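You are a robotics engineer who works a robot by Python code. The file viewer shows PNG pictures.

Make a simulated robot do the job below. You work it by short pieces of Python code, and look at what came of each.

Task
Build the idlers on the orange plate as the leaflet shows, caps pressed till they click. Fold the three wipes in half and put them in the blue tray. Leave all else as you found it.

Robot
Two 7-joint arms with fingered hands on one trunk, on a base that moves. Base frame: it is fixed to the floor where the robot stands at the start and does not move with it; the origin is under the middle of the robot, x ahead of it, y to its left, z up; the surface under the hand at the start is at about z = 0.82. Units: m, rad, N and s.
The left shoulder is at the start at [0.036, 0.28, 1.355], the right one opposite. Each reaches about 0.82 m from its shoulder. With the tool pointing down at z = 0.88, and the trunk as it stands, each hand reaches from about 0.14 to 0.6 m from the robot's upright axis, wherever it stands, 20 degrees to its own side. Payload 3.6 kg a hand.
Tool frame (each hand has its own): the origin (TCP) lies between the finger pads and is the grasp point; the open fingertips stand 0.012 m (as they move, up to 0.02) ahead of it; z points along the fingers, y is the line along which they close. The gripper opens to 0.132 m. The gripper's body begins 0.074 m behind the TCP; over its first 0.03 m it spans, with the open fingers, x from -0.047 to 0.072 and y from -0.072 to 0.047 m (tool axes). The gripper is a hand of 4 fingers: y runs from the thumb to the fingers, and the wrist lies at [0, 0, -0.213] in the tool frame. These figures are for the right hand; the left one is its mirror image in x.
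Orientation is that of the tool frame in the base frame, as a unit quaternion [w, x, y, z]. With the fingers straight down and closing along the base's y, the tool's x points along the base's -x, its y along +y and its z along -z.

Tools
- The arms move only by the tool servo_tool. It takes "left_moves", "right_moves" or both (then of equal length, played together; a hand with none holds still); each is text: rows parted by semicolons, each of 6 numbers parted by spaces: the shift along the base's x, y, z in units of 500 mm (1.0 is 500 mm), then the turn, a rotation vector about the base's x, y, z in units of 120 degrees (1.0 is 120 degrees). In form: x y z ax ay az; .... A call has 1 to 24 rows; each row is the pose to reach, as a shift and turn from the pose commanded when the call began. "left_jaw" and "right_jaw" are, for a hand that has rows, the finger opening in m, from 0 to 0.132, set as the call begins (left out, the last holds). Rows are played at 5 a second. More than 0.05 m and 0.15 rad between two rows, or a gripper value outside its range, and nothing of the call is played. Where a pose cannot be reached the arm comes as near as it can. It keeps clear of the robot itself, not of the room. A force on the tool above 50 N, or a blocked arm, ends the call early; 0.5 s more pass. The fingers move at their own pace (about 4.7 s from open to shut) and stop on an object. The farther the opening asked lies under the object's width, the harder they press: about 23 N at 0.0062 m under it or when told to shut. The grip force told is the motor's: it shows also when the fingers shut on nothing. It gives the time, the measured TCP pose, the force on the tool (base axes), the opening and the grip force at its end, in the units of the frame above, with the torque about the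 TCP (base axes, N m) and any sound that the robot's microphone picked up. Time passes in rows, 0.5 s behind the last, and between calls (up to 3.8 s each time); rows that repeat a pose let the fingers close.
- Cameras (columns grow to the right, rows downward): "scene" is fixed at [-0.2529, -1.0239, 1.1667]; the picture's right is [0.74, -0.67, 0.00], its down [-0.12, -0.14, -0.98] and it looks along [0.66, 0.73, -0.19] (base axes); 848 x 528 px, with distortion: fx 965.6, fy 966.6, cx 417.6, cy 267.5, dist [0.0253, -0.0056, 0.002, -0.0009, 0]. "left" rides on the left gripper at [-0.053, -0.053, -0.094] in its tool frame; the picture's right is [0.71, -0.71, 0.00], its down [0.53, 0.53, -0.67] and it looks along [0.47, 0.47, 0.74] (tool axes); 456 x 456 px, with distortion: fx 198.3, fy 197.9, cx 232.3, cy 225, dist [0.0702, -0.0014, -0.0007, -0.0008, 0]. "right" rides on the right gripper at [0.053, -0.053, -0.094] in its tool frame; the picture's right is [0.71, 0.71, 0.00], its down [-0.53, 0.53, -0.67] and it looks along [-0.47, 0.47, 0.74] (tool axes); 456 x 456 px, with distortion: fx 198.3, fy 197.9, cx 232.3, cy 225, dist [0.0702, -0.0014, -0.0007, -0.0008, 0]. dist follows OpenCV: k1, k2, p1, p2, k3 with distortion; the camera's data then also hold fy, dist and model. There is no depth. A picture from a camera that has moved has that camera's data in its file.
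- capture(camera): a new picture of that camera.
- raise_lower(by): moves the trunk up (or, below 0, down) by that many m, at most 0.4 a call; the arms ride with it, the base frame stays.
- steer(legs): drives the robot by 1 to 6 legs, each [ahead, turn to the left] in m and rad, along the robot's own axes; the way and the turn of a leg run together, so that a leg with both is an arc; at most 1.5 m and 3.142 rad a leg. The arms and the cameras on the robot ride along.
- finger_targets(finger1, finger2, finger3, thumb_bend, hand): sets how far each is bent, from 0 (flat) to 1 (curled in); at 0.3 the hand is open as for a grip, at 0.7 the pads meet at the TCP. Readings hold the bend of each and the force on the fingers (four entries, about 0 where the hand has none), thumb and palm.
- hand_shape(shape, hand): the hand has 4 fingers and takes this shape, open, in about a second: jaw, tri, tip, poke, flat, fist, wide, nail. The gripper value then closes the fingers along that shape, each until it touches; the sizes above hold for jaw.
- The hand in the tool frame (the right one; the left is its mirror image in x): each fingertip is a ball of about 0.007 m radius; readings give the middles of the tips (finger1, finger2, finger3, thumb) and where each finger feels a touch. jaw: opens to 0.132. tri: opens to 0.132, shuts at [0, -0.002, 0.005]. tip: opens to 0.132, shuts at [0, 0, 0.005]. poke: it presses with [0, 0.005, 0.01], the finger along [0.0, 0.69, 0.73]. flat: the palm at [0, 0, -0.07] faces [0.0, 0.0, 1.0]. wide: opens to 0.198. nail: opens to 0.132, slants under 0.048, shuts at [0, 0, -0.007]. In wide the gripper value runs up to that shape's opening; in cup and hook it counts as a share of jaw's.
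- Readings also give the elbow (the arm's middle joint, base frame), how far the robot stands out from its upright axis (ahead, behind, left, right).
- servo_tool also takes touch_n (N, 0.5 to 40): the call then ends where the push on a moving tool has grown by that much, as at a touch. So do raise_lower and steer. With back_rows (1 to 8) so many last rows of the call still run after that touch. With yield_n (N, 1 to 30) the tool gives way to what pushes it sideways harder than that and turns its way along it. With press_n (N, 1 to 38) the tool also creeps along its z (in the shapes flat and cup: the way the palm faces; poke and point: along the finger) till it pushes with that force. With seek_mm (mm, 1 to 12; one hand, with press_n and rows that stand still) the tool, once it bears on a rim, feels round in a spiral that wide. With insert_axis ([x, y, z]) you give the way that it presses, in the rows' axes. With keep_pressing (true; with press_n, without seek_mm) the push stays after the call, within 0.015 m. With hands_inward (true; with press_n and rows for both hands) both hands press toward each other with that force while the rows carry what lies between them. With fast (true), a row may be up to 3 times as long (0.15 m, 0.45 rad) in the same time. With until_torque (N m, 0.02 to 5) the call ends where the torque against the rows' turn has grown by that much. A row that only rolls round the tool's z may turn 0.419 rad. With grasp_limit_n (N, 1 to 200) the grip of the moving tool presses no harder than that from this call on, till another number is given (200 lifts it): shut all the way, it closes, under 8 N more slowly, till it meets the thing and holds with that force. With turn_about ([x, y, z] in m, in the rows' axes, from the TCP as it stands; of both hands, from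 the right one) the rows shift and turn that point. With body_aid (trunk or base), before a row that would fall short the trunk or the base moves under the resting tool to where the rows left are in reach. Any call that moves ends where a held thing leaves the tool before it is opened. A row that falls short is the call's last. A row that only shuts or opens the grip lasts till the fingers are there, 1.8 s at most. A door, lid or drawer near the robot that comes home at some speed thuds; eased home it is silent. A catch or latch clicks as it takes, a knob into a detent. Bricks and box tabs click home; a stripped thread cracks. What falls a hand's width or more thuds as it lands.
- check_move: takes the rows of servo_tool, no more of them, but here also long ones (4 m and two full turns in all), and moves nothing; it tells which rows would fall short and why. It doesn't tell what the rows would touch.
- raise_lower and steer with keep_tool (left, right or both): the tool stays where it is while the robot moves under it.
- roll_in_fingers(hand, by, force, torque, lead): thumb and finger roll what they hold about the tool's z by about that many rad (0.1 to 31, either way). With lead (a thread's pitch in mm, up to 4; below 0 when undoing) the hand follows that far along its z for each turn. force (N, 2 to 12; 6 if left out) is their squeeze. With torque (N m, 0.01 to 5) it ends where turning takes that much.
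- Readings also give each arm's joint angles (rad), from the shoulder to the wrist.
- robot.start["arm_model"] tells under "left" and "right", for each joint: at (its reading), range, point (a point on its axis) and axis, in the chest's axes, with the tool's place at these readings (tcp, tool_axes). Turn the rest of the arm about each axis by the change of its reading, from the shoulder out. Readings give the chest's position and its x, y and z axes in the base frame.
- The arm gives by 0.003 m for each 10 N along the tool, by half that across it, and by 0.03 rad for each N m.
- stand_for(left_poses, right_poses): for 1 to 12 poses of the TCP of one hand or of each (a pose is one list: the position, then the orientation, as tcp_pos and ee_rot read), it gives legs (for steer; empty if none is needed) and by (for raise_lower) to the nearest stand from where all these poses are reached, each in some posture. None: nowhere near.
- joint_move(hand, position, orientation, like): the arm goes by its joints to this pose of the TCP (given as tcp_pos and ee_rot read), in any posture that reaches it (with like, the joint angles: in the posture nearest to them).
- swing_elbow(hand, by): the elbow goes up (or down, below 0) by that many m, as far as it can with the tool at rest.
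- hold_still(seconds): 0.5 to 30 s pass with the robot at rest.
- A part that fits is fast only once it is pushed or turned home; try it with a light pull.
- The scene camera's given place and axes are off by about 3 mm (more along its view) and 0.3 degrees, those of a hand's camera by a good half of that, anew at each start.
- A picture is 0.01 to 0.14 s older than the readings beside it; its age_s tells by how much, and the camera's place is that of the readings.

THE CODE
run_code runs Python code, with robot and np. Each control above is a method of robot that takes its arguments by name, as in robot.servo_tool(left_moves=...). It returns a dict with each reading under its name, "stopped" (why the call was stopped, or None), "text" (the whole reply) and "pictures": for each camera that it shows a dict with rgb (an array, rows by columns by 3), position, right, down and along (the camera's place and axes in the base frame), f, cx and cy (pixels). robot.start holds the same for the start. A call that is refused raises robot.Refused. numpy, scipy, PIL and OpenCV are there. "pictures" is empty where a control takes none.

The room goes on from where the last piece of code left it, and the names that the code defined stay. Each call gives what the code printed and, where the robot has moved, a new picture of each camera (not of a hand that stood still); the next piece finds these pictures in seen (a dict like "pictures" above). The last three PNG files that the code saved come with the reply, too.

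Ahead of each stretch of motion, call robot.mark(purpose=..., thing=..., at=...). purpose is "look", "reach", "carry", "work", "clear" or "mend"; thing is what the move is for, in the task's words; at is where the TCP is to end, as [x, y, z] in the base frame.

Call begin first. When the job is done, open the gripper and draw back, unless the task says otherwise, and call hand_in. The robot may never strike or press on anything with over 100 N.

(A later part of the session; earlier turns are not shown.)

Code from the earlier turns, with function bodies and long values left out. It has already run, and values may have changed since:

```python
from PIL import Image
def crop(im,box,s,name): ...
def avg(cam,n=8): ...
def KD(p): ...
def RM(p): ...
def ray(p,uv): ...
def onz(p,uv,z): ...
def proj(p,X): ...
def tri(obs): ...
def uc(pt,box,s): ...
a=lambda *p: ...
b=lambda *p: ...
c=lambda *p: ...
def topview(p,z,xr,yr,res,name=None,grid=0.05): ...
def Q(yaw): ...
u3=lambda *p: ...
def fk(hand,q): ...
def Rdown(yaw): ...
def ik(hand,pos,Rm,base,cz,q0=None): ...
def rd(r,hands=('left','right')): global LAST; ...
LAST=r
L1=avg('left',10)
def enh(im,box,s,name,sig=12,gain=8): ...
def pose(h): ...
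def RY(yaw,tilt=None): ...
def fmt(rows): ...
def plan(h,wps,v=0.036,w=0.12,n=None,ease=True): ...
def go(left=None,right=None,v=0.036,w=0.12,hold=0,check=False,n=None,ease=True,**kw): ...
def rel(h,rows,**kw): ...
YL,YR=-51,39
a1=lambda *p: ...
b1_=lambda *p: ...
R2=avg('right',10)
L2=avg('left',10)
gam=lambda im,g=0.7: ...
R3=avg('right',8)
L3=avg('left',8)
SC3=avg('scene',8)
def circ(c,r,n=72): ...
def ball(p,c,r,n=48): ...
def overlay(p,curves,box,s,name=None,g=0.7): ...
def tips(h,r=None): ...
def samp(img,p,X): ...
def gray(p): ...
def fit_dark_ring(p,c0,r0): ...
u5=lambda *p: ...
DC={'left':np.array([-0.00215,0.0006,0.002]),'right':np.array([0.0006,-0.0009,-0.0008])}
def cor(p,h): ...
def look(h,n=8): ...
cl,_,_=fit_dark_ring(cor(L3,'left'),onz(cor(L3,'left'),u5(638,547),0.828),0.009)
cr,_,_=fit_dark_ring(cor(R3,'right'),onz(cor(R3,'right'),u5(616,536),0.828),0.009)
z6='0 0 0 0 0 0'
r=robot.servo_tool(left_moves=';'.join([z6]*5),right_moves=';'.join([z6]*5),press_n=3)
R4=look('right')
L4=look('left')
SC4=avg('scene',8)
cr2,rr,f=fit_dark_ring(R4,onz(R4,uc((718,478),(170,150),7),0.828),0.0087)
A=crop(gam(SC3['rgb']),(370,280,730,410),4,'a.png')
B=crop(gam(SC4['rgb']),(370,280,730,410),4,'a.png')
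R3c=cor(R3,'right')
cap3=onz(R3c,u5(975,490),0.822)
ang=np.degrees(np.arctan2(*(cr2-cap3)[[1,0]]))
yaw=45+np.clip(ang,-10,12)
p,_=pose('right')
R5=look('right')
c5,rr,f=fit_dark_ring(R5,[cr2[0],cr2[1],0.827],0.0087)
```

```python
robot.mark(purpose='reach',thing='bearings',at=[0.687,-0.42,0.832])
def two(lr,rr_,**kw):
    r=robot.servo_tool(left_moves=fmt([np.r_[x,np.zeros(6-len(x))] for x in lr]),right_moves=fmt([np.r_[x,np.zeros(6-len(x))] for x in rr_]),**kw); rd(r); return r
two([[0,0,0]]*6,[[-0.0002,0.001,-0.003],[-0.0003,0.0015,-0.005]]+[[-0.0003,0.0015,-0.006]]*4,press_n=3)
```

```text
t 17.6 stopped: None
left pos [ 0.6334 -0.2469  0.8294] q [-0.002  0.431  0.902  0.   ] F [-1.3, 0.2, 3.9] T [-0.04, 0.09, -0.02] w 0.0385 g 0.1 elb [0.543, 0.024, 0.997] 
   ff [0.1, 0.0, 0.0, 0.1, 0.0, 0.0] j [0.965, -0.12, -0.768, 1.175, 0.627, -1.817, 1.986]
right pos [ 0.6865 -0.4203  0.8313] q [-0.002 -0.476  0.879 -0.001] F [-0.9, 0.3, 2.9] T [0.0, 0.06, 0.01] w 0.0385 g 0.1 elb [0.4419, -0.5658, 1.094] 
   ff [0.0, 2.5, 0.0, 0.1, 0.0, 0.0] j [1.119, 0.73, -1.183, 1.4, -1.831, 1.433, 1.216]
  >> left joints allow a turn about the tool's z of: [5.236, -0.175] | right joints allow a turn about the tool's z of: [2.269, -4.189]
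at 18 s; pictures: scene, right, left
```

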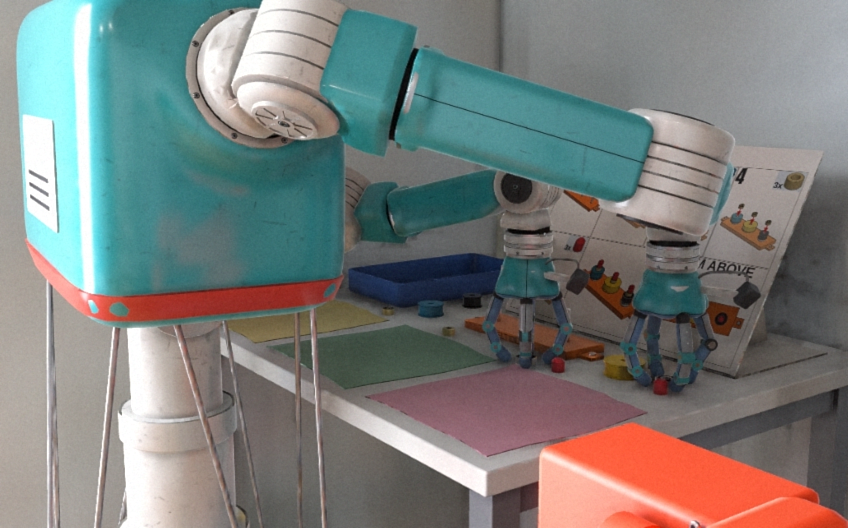

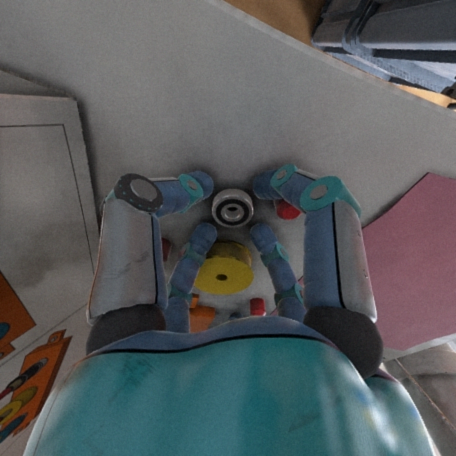

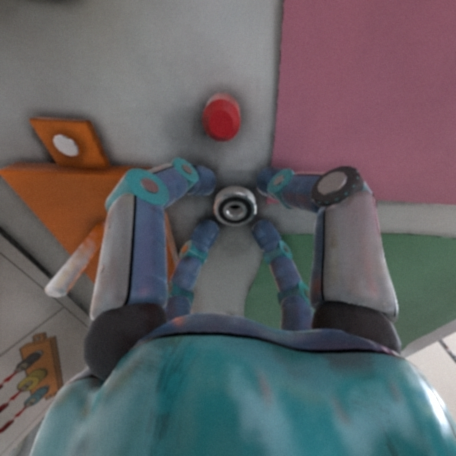

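```python
two([[0,0,0]]*4,[[0,0,0]]*4,press_n=2,left_jaw=0.0,right_jaw=0.0,grasp_limit_n=14)
print(LAST['left_fingertips'],LAST['right_fingertips'])
R6=look('right'); L6=look('left')
overlay(L6,[],(170,150,300,280),7,'L.png');overlay(R6,[],(170,150,300,280),7,'R.png');
```

```text
t 20.2 stopped: None
left pos [ 0.6341 -0.2467  0.8329] q [-0.002  0.431  0.903  0.001] F [1.1, 0.4, 1.6] T [0.0, -0.02, 0.01] w 0.0238 g 14.5 elb [0.544, 0.0229, 0.9981] 
   ff [13.2, 10.8, 12.8, 0.0, 11.0, 0.0] j [0.97, -0.119, -0.764, 1.18, 0.627, -1.827, 1.99]
right pos [ 0.6866 -0.4202  0.8305] q [-0.001 -0.475  0.88  -0.002] F [1.1, 0.4, 2.2] T [-0.02, 0.0, 0.01] w 0.0223 g 13.9 elb [0.4409, -0.5669, 1.0929] 
   ff [12.2, 11.5, 12.1, 0.0, 13.8, 0.1] j [1.117, 0.731, -1.183, 1.405, -1.834, 1.429, 1.222]
  >> left joints allow a turn about the tool's z of: [5.236, -0.175] | right joints allow a turn about the tool's z of: [2.269, -4.189]
[[-0.0138, -0.0002, 0.0035], [-0.0002, 0.0126, 0.0031], [0.0148, -0.0012, 0.0037], [-0.0008, -0.0133, 0.0022]] [[0.0157, -0.0004, 0.0037], [0.0003, 0.0169, 0.0043], [-0.0163, 0.0001, 0.0042], [0.0, -0.0153, 0.0048]]
at 20 s; pictures: scene, right, left, L.png, R.png
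```

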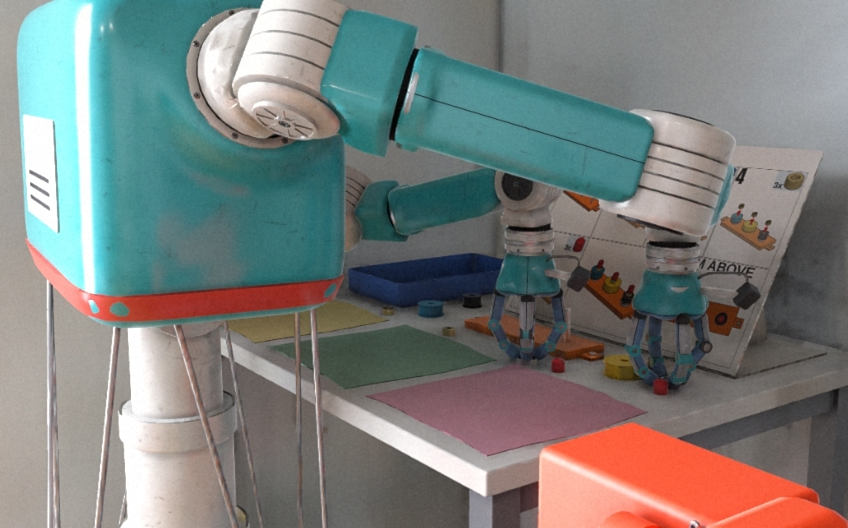

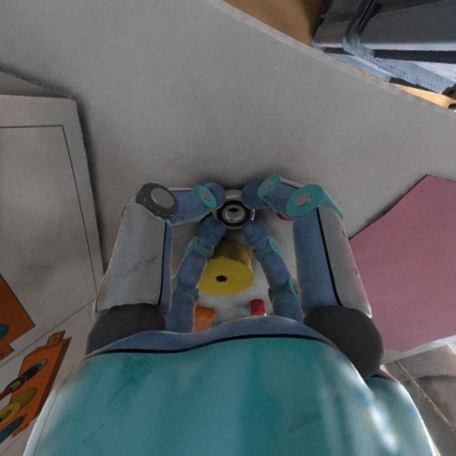

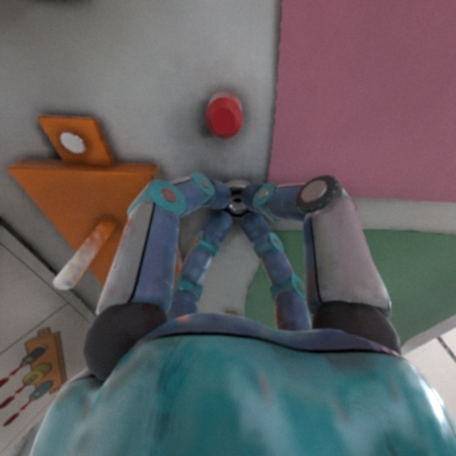

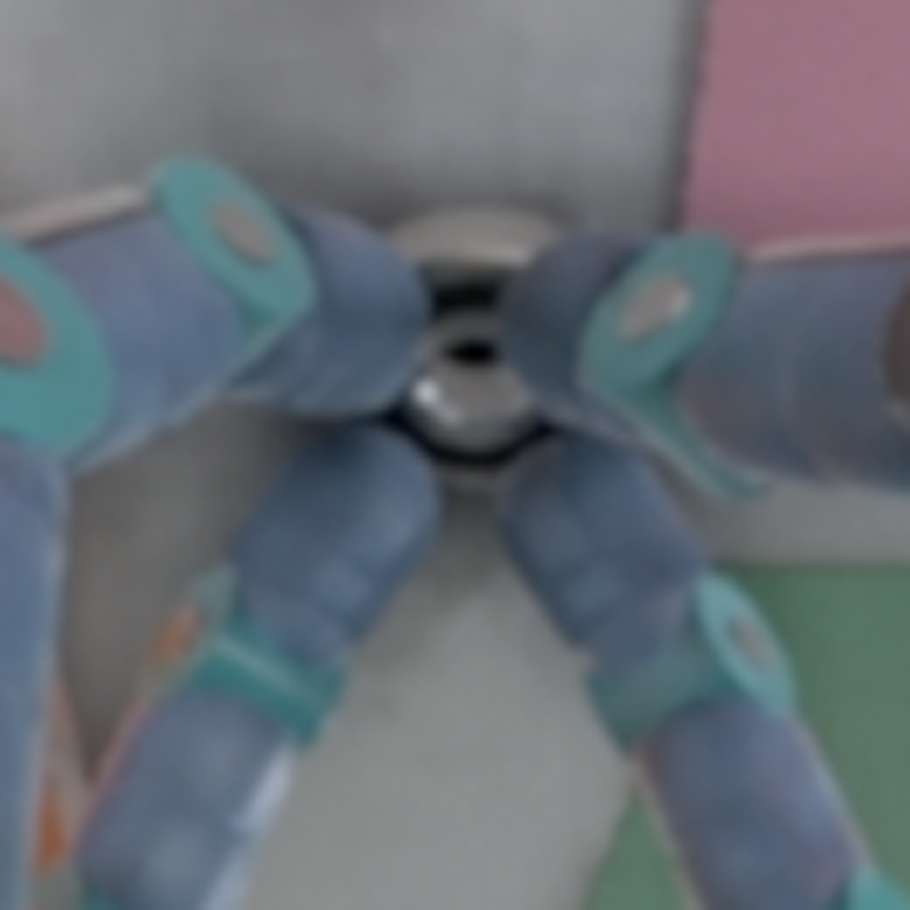

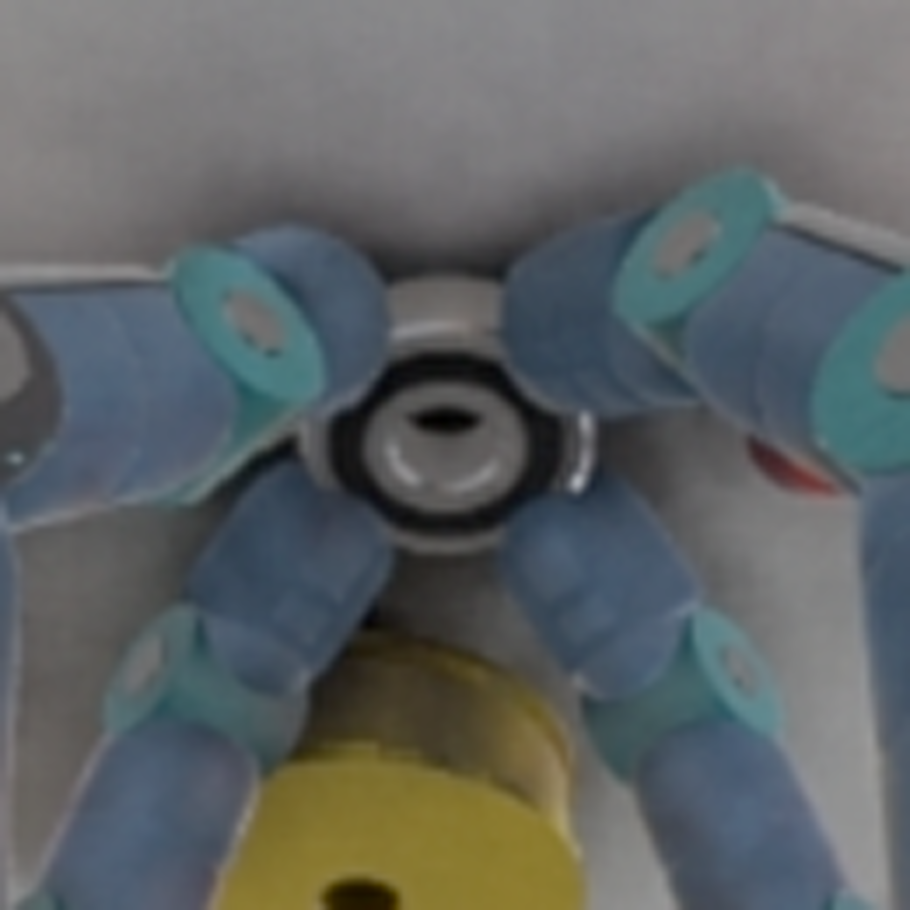

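```python
print([onz(L6,uv,0.819) for uv in ((268,187),(273,140),(279,60))], onz(L4,(274,140),0.819),onz(L6,(252,231),0.819))
cl2,rr,f=fit_dark_ring(L4,[0.6334,-0.2468,0.8245],0.0087); print(cl2,rr)
robot.mark(purpose='mend',thing='bearing',at=[0.634,-0.2465,0.828])
a=np.radians(16)
rel('left',[[0,0,0.0005],[0,0,0.001,0,0,0],[0,0,0.001,0,0,a*.3],[0,0,0.001,0,0,a*.7],[0,0,0.0,0,0,a],[0,0,-0.002,0,0,a]],left_jaw=0.034)
L7=look('left'); c,rr,f=fit_dark_ring(L7,[0.634,-0.2468,0.8245],0.0087); print(c,rr,f,tips('left'))
overlay(L7,[circ(c,rr)],(170,140,310,280),7,'L.png');
```

```text
[array([ 0.6132, -0.2538,  0.819 ]), array([ 0.6112, -0.2815,  0.819 ]), array([ 0.6102, -0.3119,  0.819 ])] [ 0.6099 -0.2808  0.819 ] [ 0.6244 -0.2173  0.819 ]
[ 0.6336 -0.2451  0.8245] 0.008883381402314896
t 22.3 stopped: None
left pos [ 0.6337 -0.2464  0.8304] q [-0.001  0.301  0.954  0.   ] F [0.0, 0.0, 0.1] T [0.01, 0.01, 0.01] w 0.0342 g 0.0 elb [0.5339, 0.0201, 0.9911] 
   ff [0.1, 0.0, 0.1, 0.1, 0.0, 0.0] j [0.934, -0.148, -0.714, 1.183, 0.552, -1.847, 2.231]
  >> left joints allow a turn about the tool's z of: [5.411, 0.0]
[ 0.6315 -0.2475  0.8245] 0.008889698532588936 18.20121584673591 [[ 0.6529 -0.2601  0.825 ]
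 [ 0.6476 -0.2262  0.8255]
 [ 0.6137 -0.2326  0.8246]
 [ 0.6201 -0.2662  0.8254]]
at 22 s; pictures: scene, left, L.png
```

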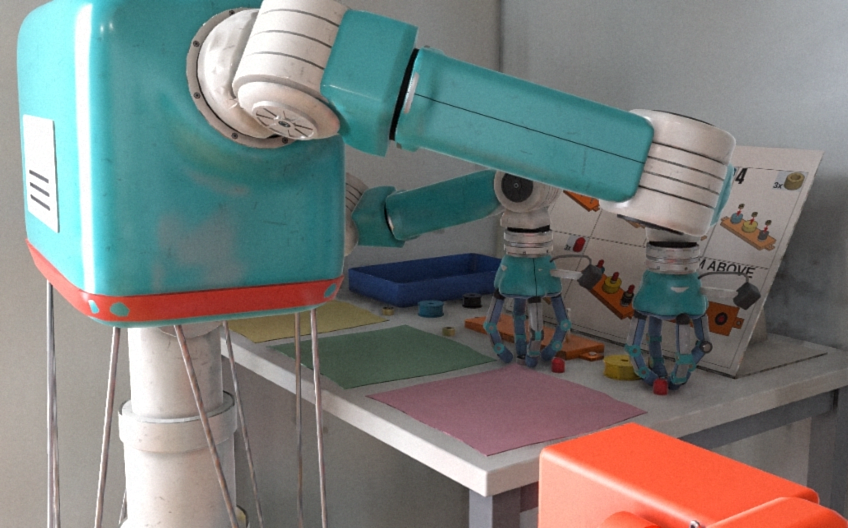

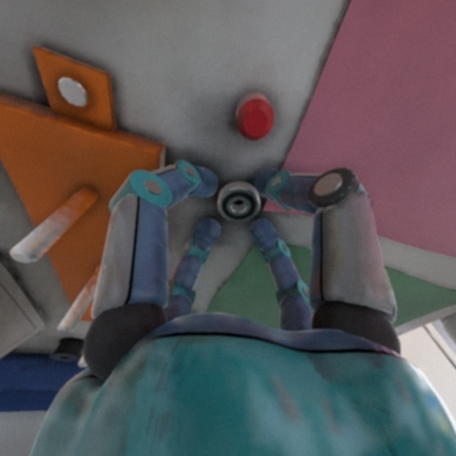

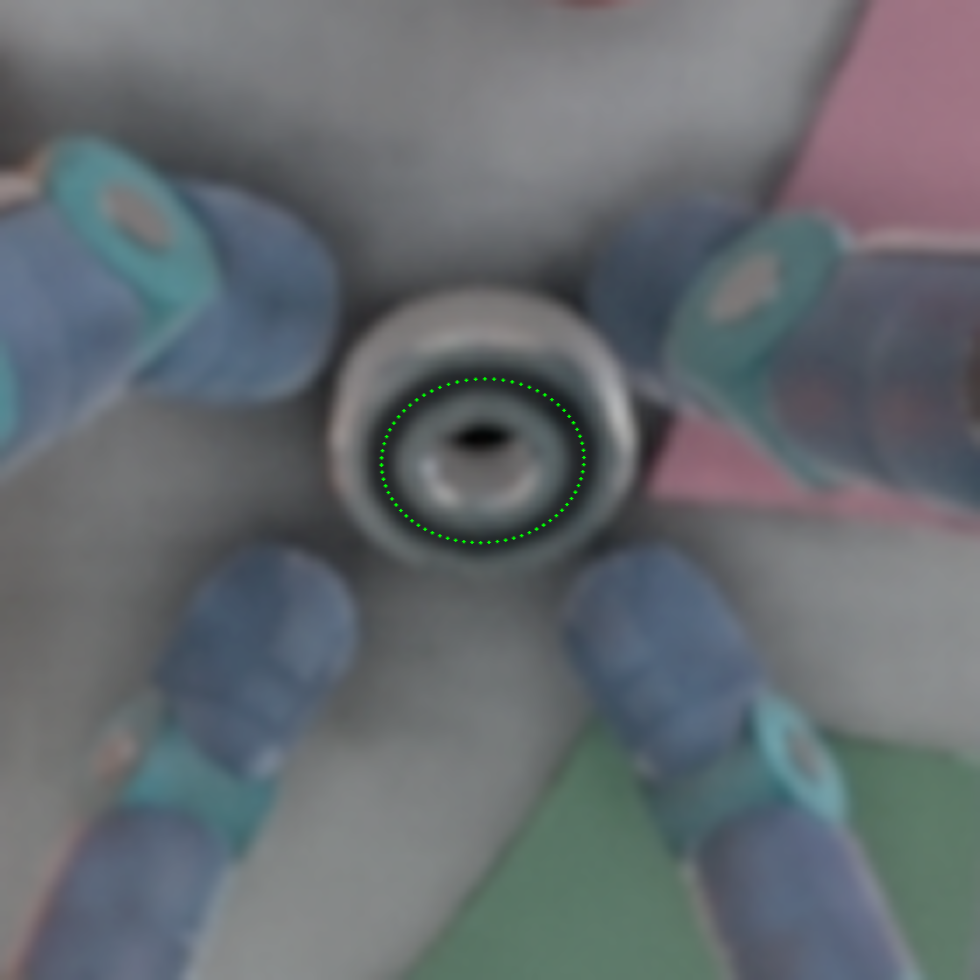

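```python
rel('left',[[-0.0003,-0.0005,-0.001]]+[[-0.0005,-0.0008,-0.002]]*4,press_n=4)
L7=look('left'); overlay(L7,[],(170,140,310,280),7,'L.png'); print(LAST['left_fingertips'])
```

```text
t 23.5 stopped: None
left pos [ 0.6339 -0.2471  0.8291] q [-0.001  0.302  0.953  0.001] F [1.0, 1.0, 3.1] T [0.1, 0.0, -0.03] w 0.0346 g 0.0 elb [0.5341, 0.0191, 0.9911] 
   ff [0.0, 1.3, 1.8, 0.0, 0.1, 0.0] j [0.935, -0.152, -0.716, 1.173, 0.548, -1.843, 2.225]
  >> left joints allow a turn about the tool's z of: [5.411, 0.0]
[[-0.0236, -0.0002, 0.0054], [0.0002, 0.0245, 0.0049], [0.0243, -0.0002, 0.0058], [-0.0002, -0.024, 0.005]]
at 24 s; pictures: scene, L.png
```

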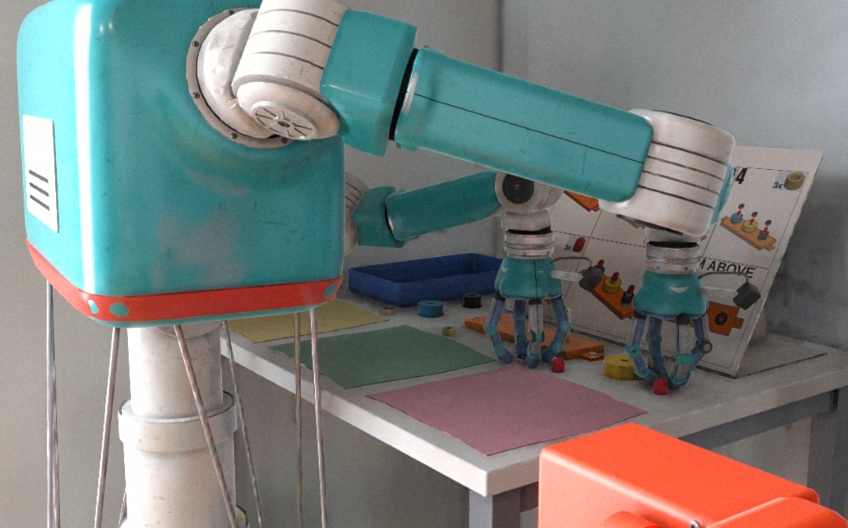

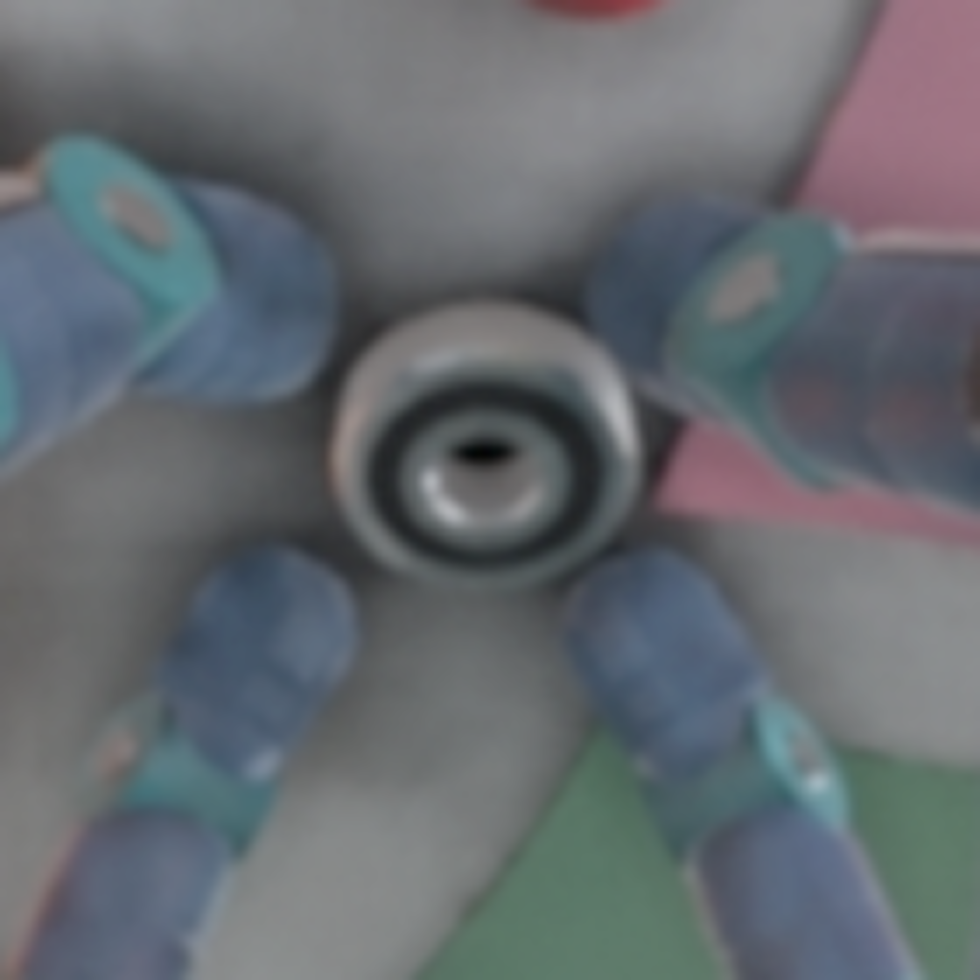

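```python
rel('left',[[0,0,-0.0005]]*4,left_jaw=0.0,grasp_limit_n=8)
L7=look('left'); overlay(L7,[],(170,150,300,280),7,'L.png'); print(LAST['left_fingertips']); print(LAST['text'])
```

```text
t 25.9 stopped: None
left pos [ 0.6323 -0.2473  0.8296] q [-0.002  0.302  0.953  0.001] F [-2.1, 2.1, 6.1] T [0.11, 0.09, -0.01] w 0.022 g 7.9 elb [0.5341, 0.0191, 0.9911] 
   ff [6.5, 6.8, 12.2, 0.0, 6.3, 0.0] j [0.935, -0.154, -0.714, 1.173, 0.552, -1.845, 2.227]
  >> left joints allow a turn about the tool's z of: [5.411, 0.0]
[[-0.0153, 0.0001, 0.0044], [0.0001, 0.0173, 0.0055], [0.0179, 0.0007, 0.006], [0.0, -0.0177, 0.005]]
t: 25.9
left_tcp_pos: [0.6323, -0.2473, 0.8296]
left_ee_rot: [-0.002, 0.302, 0.953, 0.001]
left_contact_force: [-2.1, 2.1, 6.1]
left_mean force: [-1.96, 2.25, 5.96]
left_wrist_torque: [0.11, 0.09, -0.01]
left_width: 0.022
left_grip_force: 7.9
left_shape: jaw
left_bend: [0.65, 0.64, 0.63, 0.63]
left_finger forces: [6.5, 6.8, 12.2, 0.0, 6.3, 0.0]
left_fingertips: [[-0.0153, 0.0001, 0.0044], [0.0001, 0.0173, 0.0055], [0.0179, 0.0007, 0.006], [0.0, -0.0177, 0.005]]
left_touch: [[-0.0116, -0.0001, 0.0046], [-0.0006, 0.0129, 0.0055], [0.015, -0.0001, 0.0089], [-0.0003, -0.0124, 0.0048]]
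left_joint angles: [0.935, -0.154, -0.714, 1.173, 0.552, -1.845, 2.227]
left_elbow: [0.5341, 0.0191, 0.9911]
right_tcp_pos: [0.6864, -0.4202, 0.8306]
right_ee_rot: [-0.001, -0.475, 0.88, -0.002]
right_contact_force: [-0.2, 0.6, 1.0]
right_mean force: [-0.21, 0.42, 1.01]
right_wrist_torque: [-0.04, 0.02, -0.01]
right_width: 0.022
right_grip_force: 14.3
right_shape: jaw
right_bend: [0.65, 0.64, 0.64, 0.64]
right_finger forces: [12.6, 11.7, 12.5, 0.0, 12.2, 0.1]
right_fingertips: [[0.0154, -0.0001, 0.0046], [0.0003, 0.0169, 0.0043], [-0.0158, 0.0005, 0.0053], [0.0, -0.0153, 0.0048]]
right_touch: [[0.0136, 0.0001, 0.0049], [0.0005, 0.0132, 0.0041], [-0.0125, -0.0004, 0.006], [0.0003, -0.0123, 0.0057]]
right_joint angles: [1.117, 0.73, -1.183, 1.401, -1.834, 1.429, 1.22]
right_elbow: [0.4411, -0.5659, 1.0929]
left joints allow a turn about the tool's z of: [5.411, 0.0]
trunk travel left (down, up): [-0.448, 0.227]
robot x, y, heading: [0.2307, -0.0914, -0.225]
stands out: [0.57, 0.26, 0.36, 0.48]
chest position: [0.2369, -0.0925, 1.1705]
chest axes: [[0.974, -0.2256, -0.0218], [0.2256, 0.9742, -0.0002], [0.0213, -0.0047, 0.9998]]
at 26 s; pictures: scene, left, L.png
```

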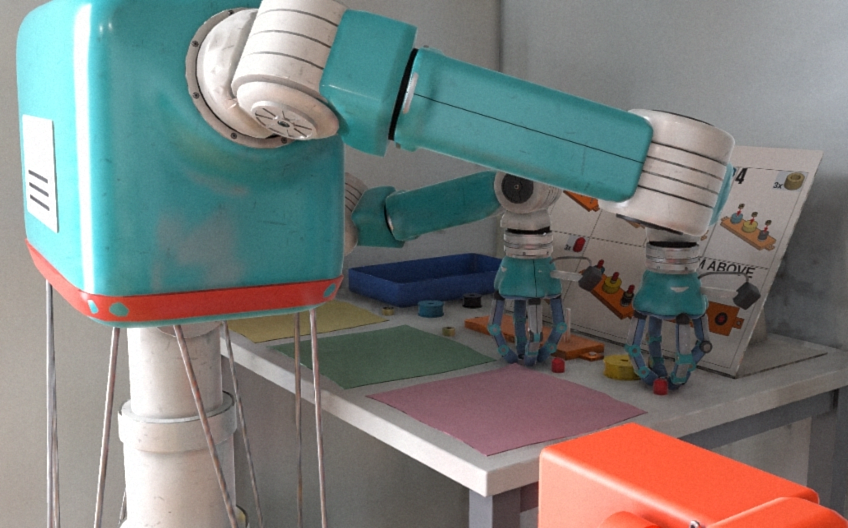

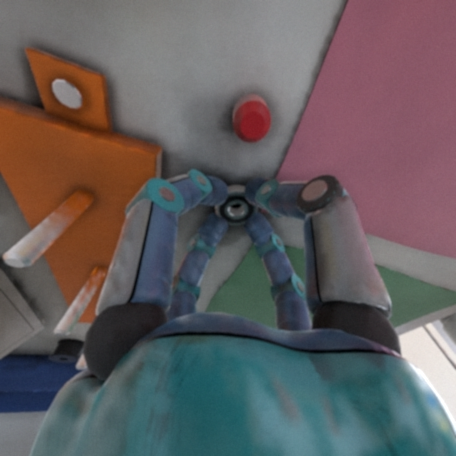

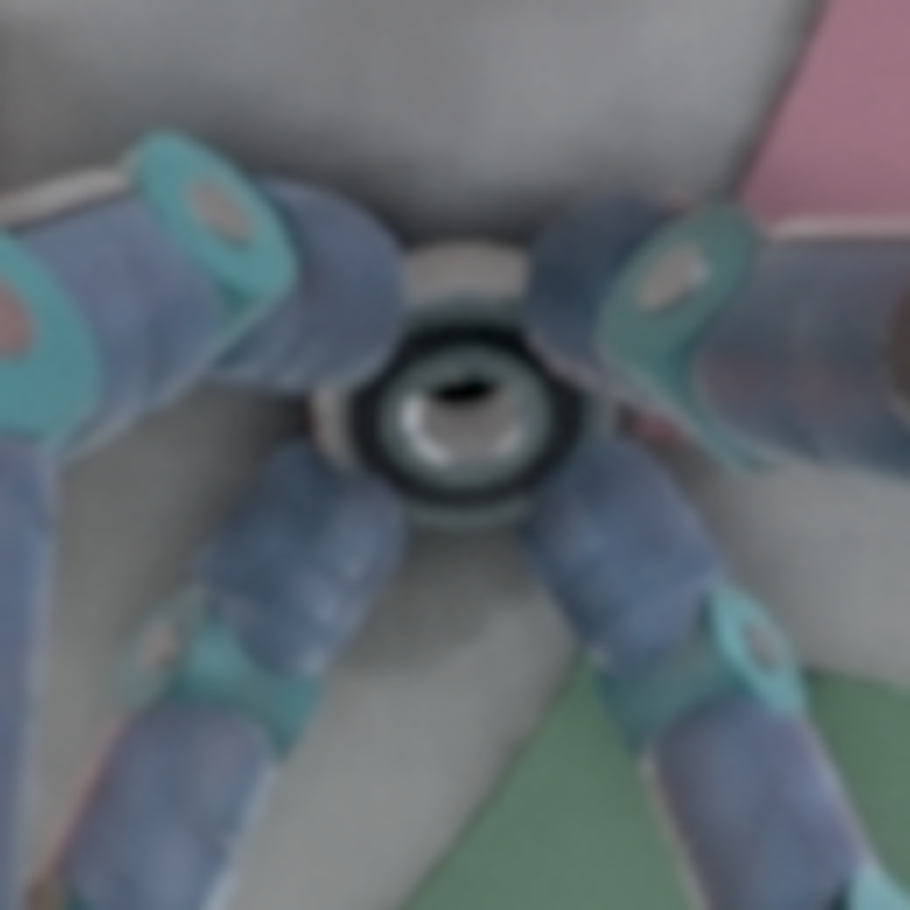

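```python
L1c=cor(L1,'left'); L2c=cor(L2,'left')
for z in (0.874,0.878): print('pL',onz(L1c,b1_(853,512),z),'pM',onz(L1c,b1_(1002,295),z))
print('pR top',tri([(L7,(14,260)),(L4,(64,281)),(L2c,(169,131))]),'base',onz(L7,(85,198),0.832))
pL=onz(L1c,b1_(853,512),0.877)
robot.mark(purpose='carry',thing='bearings',at=[pL[0],pL[1],0.905])
p,_=pose('left'); q,_=pose('right')
go(left=[(p+[0,0,0.016],None),(p+[0.003,0.012,0.05],None),([0.675,-0.17,0.912],RY(-46)),([pL[0],pL[1],0.907],RY(YL))],
   right=[(q+[0,0,0.016],None),(q+[0,0.005,0.05],None),([0.695,-0.39,0.908],RY(YR))],v=0.022)
L8=look('left'); R8=look('right')
overlay(L8,[],(150,100,320,290),6,'L.png');overlay(R8,[],(150,130,320,320),6,'R.png'); print(LAST['left_touch'],LAST['right_touch'])
```

```text
pL [ 0.7285 -0.1057  0.874 ] pM [ 0.7192 -0.1737  0.874 ]
pL [ 0.7289 -0.1069  0.878 ] pM [ 0.7197 -0.1739  0.878 ]
pR top (array([ 0.714 , -0.2445,  0.8723]), [0.0012, 0.0005, 0.0015]) base [ 0.7123 -0.2455  0.832 ]
t 27.0 stopped: stopped in row 4 (left hand): the held thing left the tool; the commanded pose is now the measured one
left pos [ 0.6366 -0.2367  0.8748] q [0.    0.302 0.953 0.   ] F [0.0, -0.1, 0.2] T [0.02, 0.0, 0.01] w 0.0094 g 0.1 elb [0.5629, 0.0343, 1.014] 
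   ff [0.0, 0.0, 0.0, 0.0, 0.0, 0.0] j [1.028, -0.052, -0.768, 1.295, 0.735, -1.909, 2.337]
right pos [ 0.6872 -0.4202  0.8548] q [-0.001 -0.475  0.88  -0.002] F [0.0, 0.0, 0.2] T [-0.01, 0.01, -0.01] w 0.0223 g 13.8 elb [0.4419, -0.5709, 1.106] 
   ff [12.0, 12.2, 12.1, 0.0, 13.2, 0.0] j [1.147, 0.756, -1.166, 1.438, -1.806, 1.47, 1.234]
  >> left joints allow a turn about the tool's z of: [5.585, -0.698] | right joints allow a turn about the tool's z of: [1.745, -4.189] | stopped in row 4 (left hand): the held thing left the tool; the commanded pose is now the measured one
Traceback (most recent call last):
  File "code24", line 11, in <module>
    overlay(L8,[],(150,100,320,290),6,'L.png');overlay(R8,[],(150,130,320,320),6,'R.png'); print(LAST['left_touch'],LAST['right_touch'])
                                                                                                 ~~~~^^^^^^^^^^^^^^
KeyError: 'left_touch'
at 27 s; pictures: scene, right, left, L.png, R.png
```

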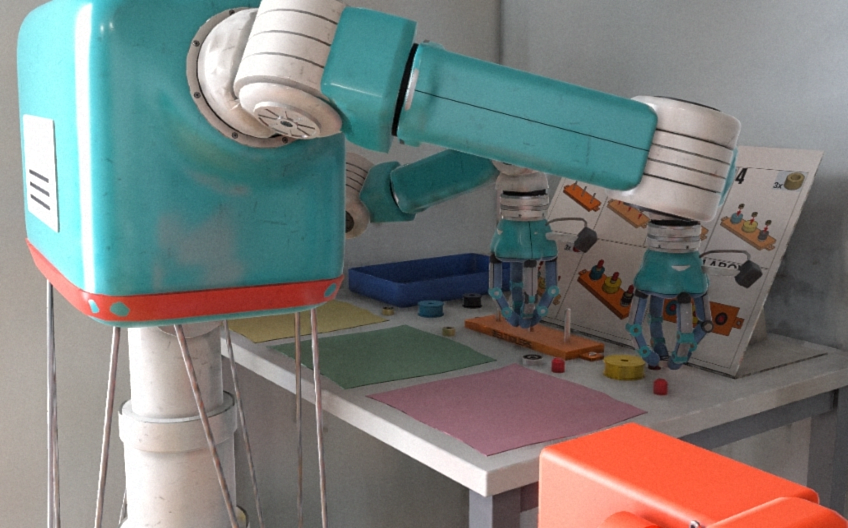

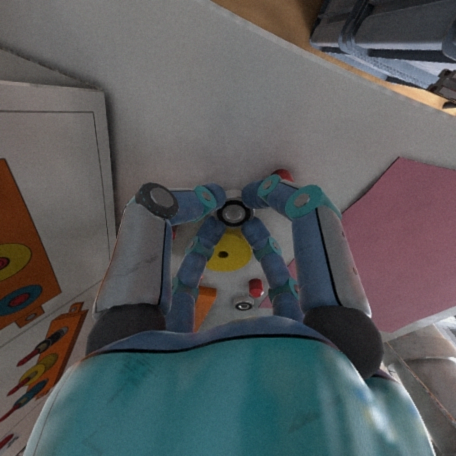

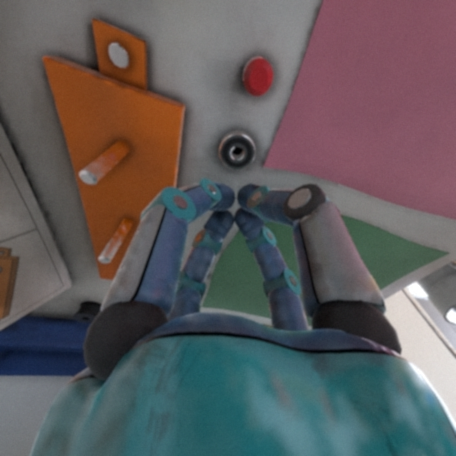

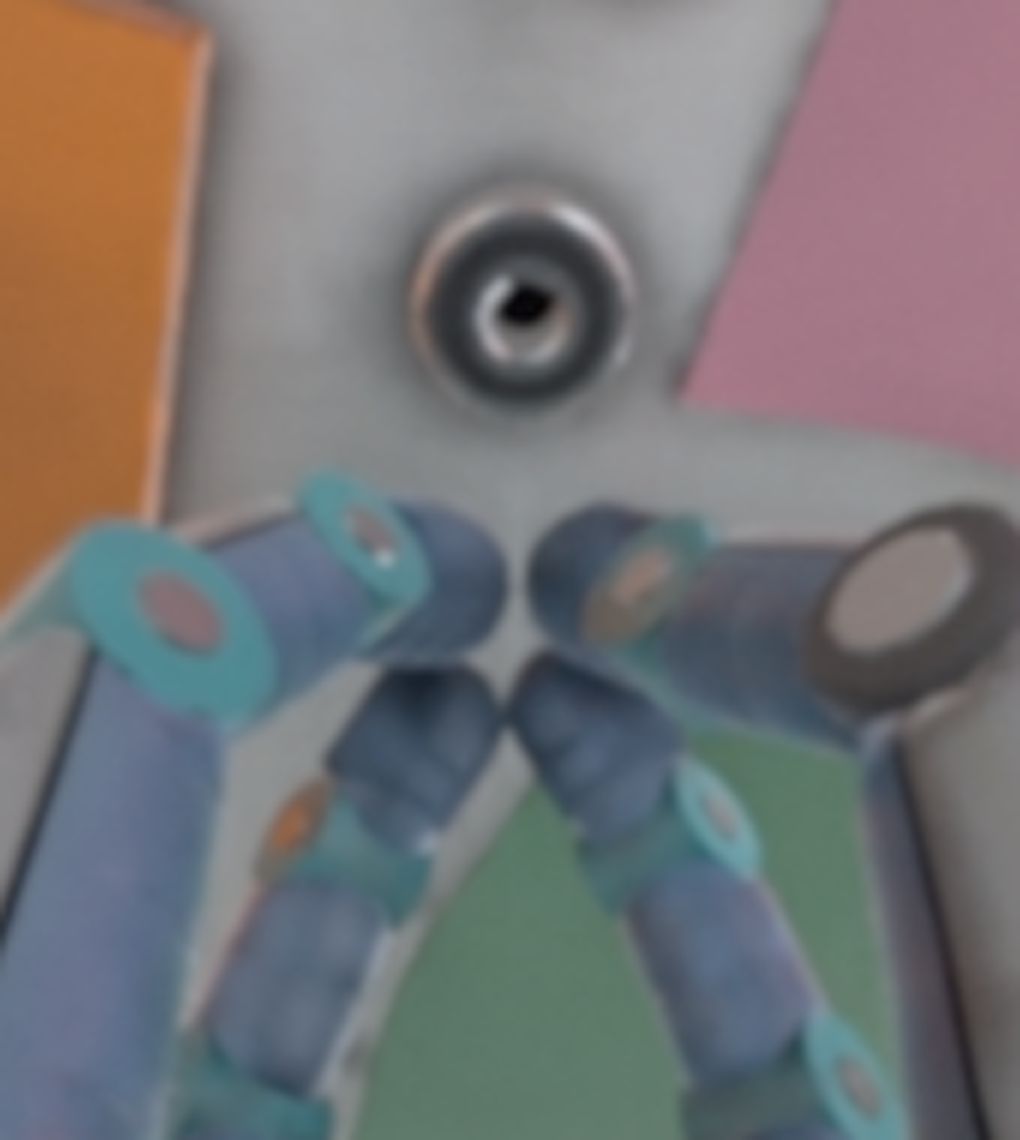

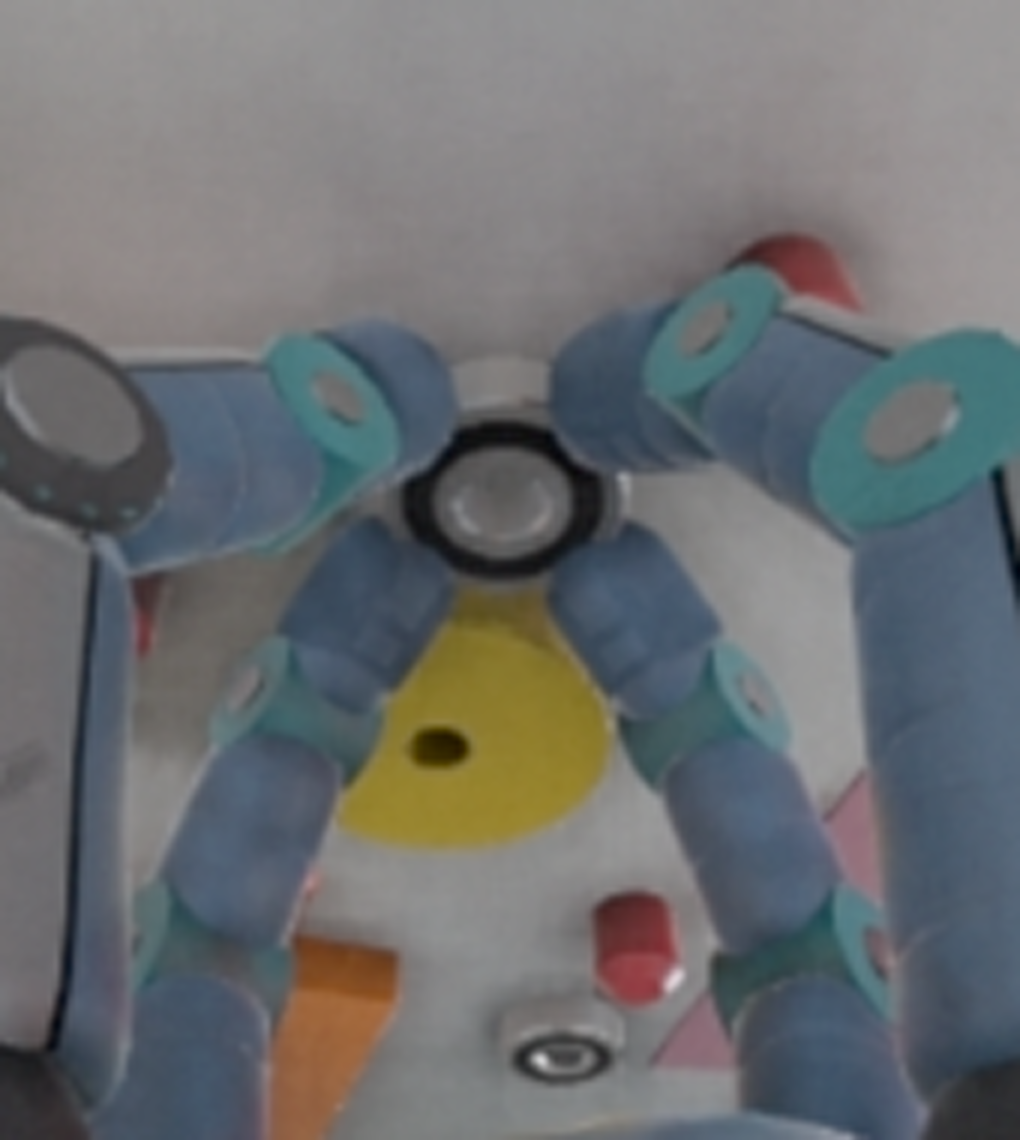

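```python
R2c=cor(R2,'right')
u4=lambda *p:uc(p,(0,0),4)
print('pR top',onz(R2c,u4(952,913),0.875),'base',onz(R2c,u4(951,857),0.833),onz(R3c,u5(697,1165),0.833))
print('pM top',onz(R2c,u4(947,1010),0.875),'base',onz(R2c,u4(945,950),0.833))
pR=onz(R2c,u4(952,913),0.875)
p,_=pose('left'); q,_=pose('right')
Lw=[(p+[0.0,0.03,0.04],None),([0.72,-0.10,0.96],RY(-50)),([0.81,0.02,0.985],RY(-58))]
Rw=[(q+[0.002,0.005,0.03],None),([0.70,-0.36,0.908],RY(47)),([pR[0],pR[1],0.902],RY(YR))]
go(left=Lw,right=Rw,check=True)
robot.mark(purpose='carry',thing='bearing',at=[pR[0],pR[1],0.902])
go(left=Lw,right=Rw,v=0.028,left_jaw=0.10)
L9=look('left'); R9=look('right')
overlay(L9,[],(60,60,400,340),4,'L.png',0.6);overlay(R9,[],(170,120,300,290),7,'R.png');
```

```text
pR top [ 0.7151 -0.2493  0.875 ] base [ 0.7145 -0.2501  0.833 ] [ 0.7166 -0.2465  0.833 ]
pM top [ 0.724  -0.1789  0.875 ] base [ 0.724  -0.1823  0.833 ]
13 rows: every row is in reach
left fingertips at the last pose, as now bent (base frame): [[0.815, 0.012, 0.98], [0.819, 0.025, 0.98], [0.806, 0.026, 0.979], [0.802, 0.015, 0.98]]
right fingertips at the last pose, as now bent (base frame): [[0.703, -0.259, 0.897], [0.704, -0.236, 0.898], [0.727, -0.239, 0.897], [0.725, -0.262, 0.898]]
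t 31.6 stopped: None
left pos [0.8095 0.0157 0.9838] q [-0.001  0.486  0.874  0.   ] F [-0.2, -0.1, 0.2] T [0.02, -0.03, 0.0] w 0.0968 g 0.1 elb [0.6391, 0.2481, 1.1498] 
   ff [0.1, 0.0, 0.1, 0.1, 0.0, 0.0] j [1.262, 0.803, -0.934, 1.417, 1.405, -1.758, 1.597]
right pos [ 0.7149 -0.2489  0.9025] q [ 0.    -0.335  0.942  0.002] F [0.0, 0.1, 0.1] T [-0.01, 0.0, 0.0] w 0.022 g 14.0 elb [0.509, -0.452, 1.1222] 
   ff [12.2, 11.8, 12.3, 0.0, 12.7, 0.0] j [1.346, 0.365, -1.166, 1.255, -1.803, 1.58, 1.773]
  >> left joints allow a turn about the tool's z of: [4.538, -1.396] | right joints allow a turn about the tool's z of: [1.222, -4.712] | the left forearm leant on something, up to 22 N
at 32 s; pictures: scene, right, left, L.png, R.png
```

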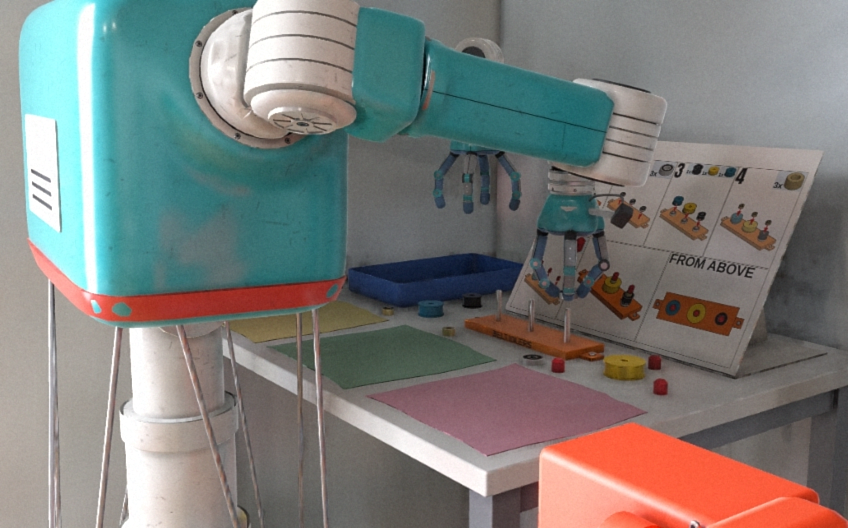

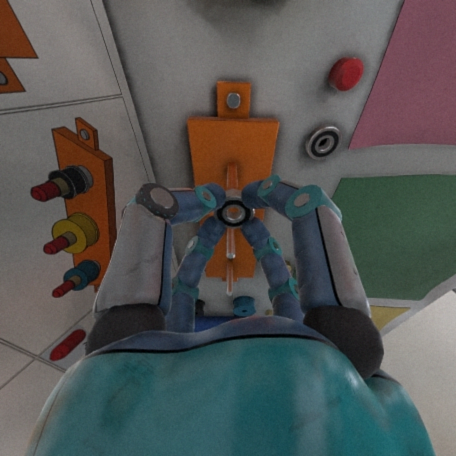

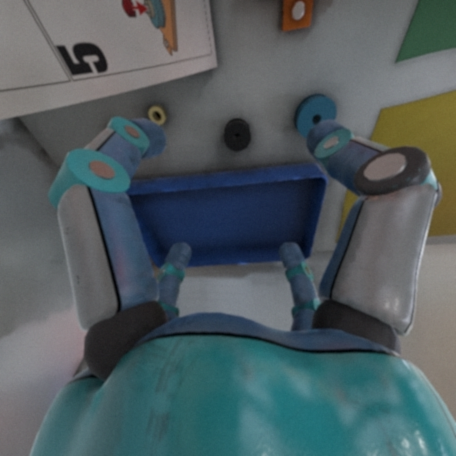

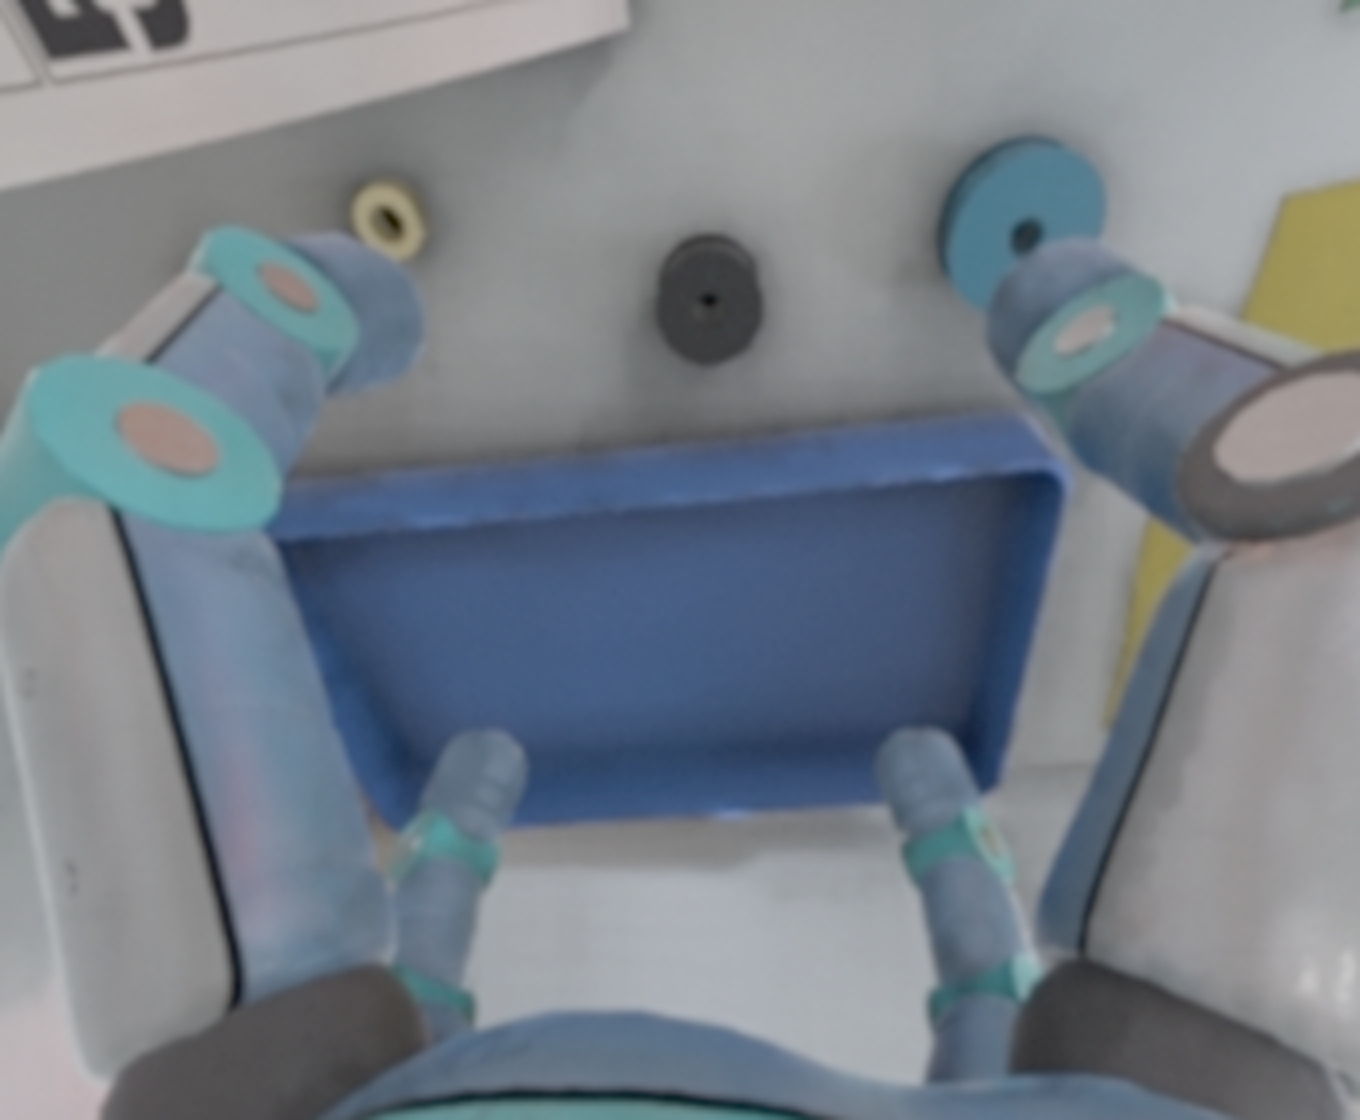

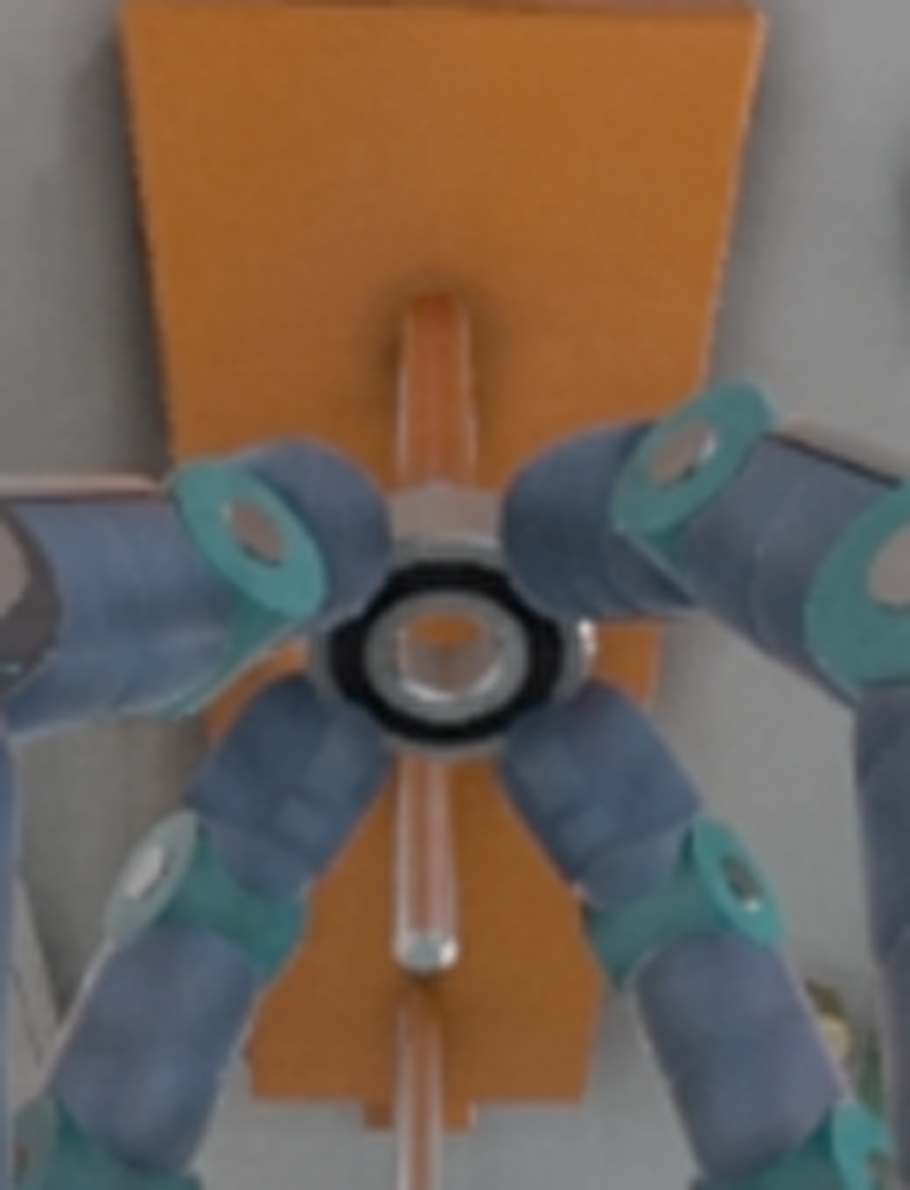

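```python
u9=lambda *p:uc(p,(60,60),4)
print('sp3',onz(L9,u9(388,220),0.827),'black',onz(L9,u9(709,306),0.836),'teal',onz(L9,u9(1026,236),0.836))
topview(L9,0.820,(0.62,1.15),(-0.15,0.35),0.0005,'a.png')
crop(gam(L9['rgb'],0.55),(0,0,260,260),5,'b.png');
print(robot.capture(camera='left').keys())
```

```text
sp3 [ 0.8889 -0.0168  0.827 ] black [0.8067 0.0212 0.836 ] teal [0.72   0.0243 0.836 ]
dict_keys(['stopped', 'text', 'taken', 'pictures'])
at 32 s; pictures: a.png, b.png
```

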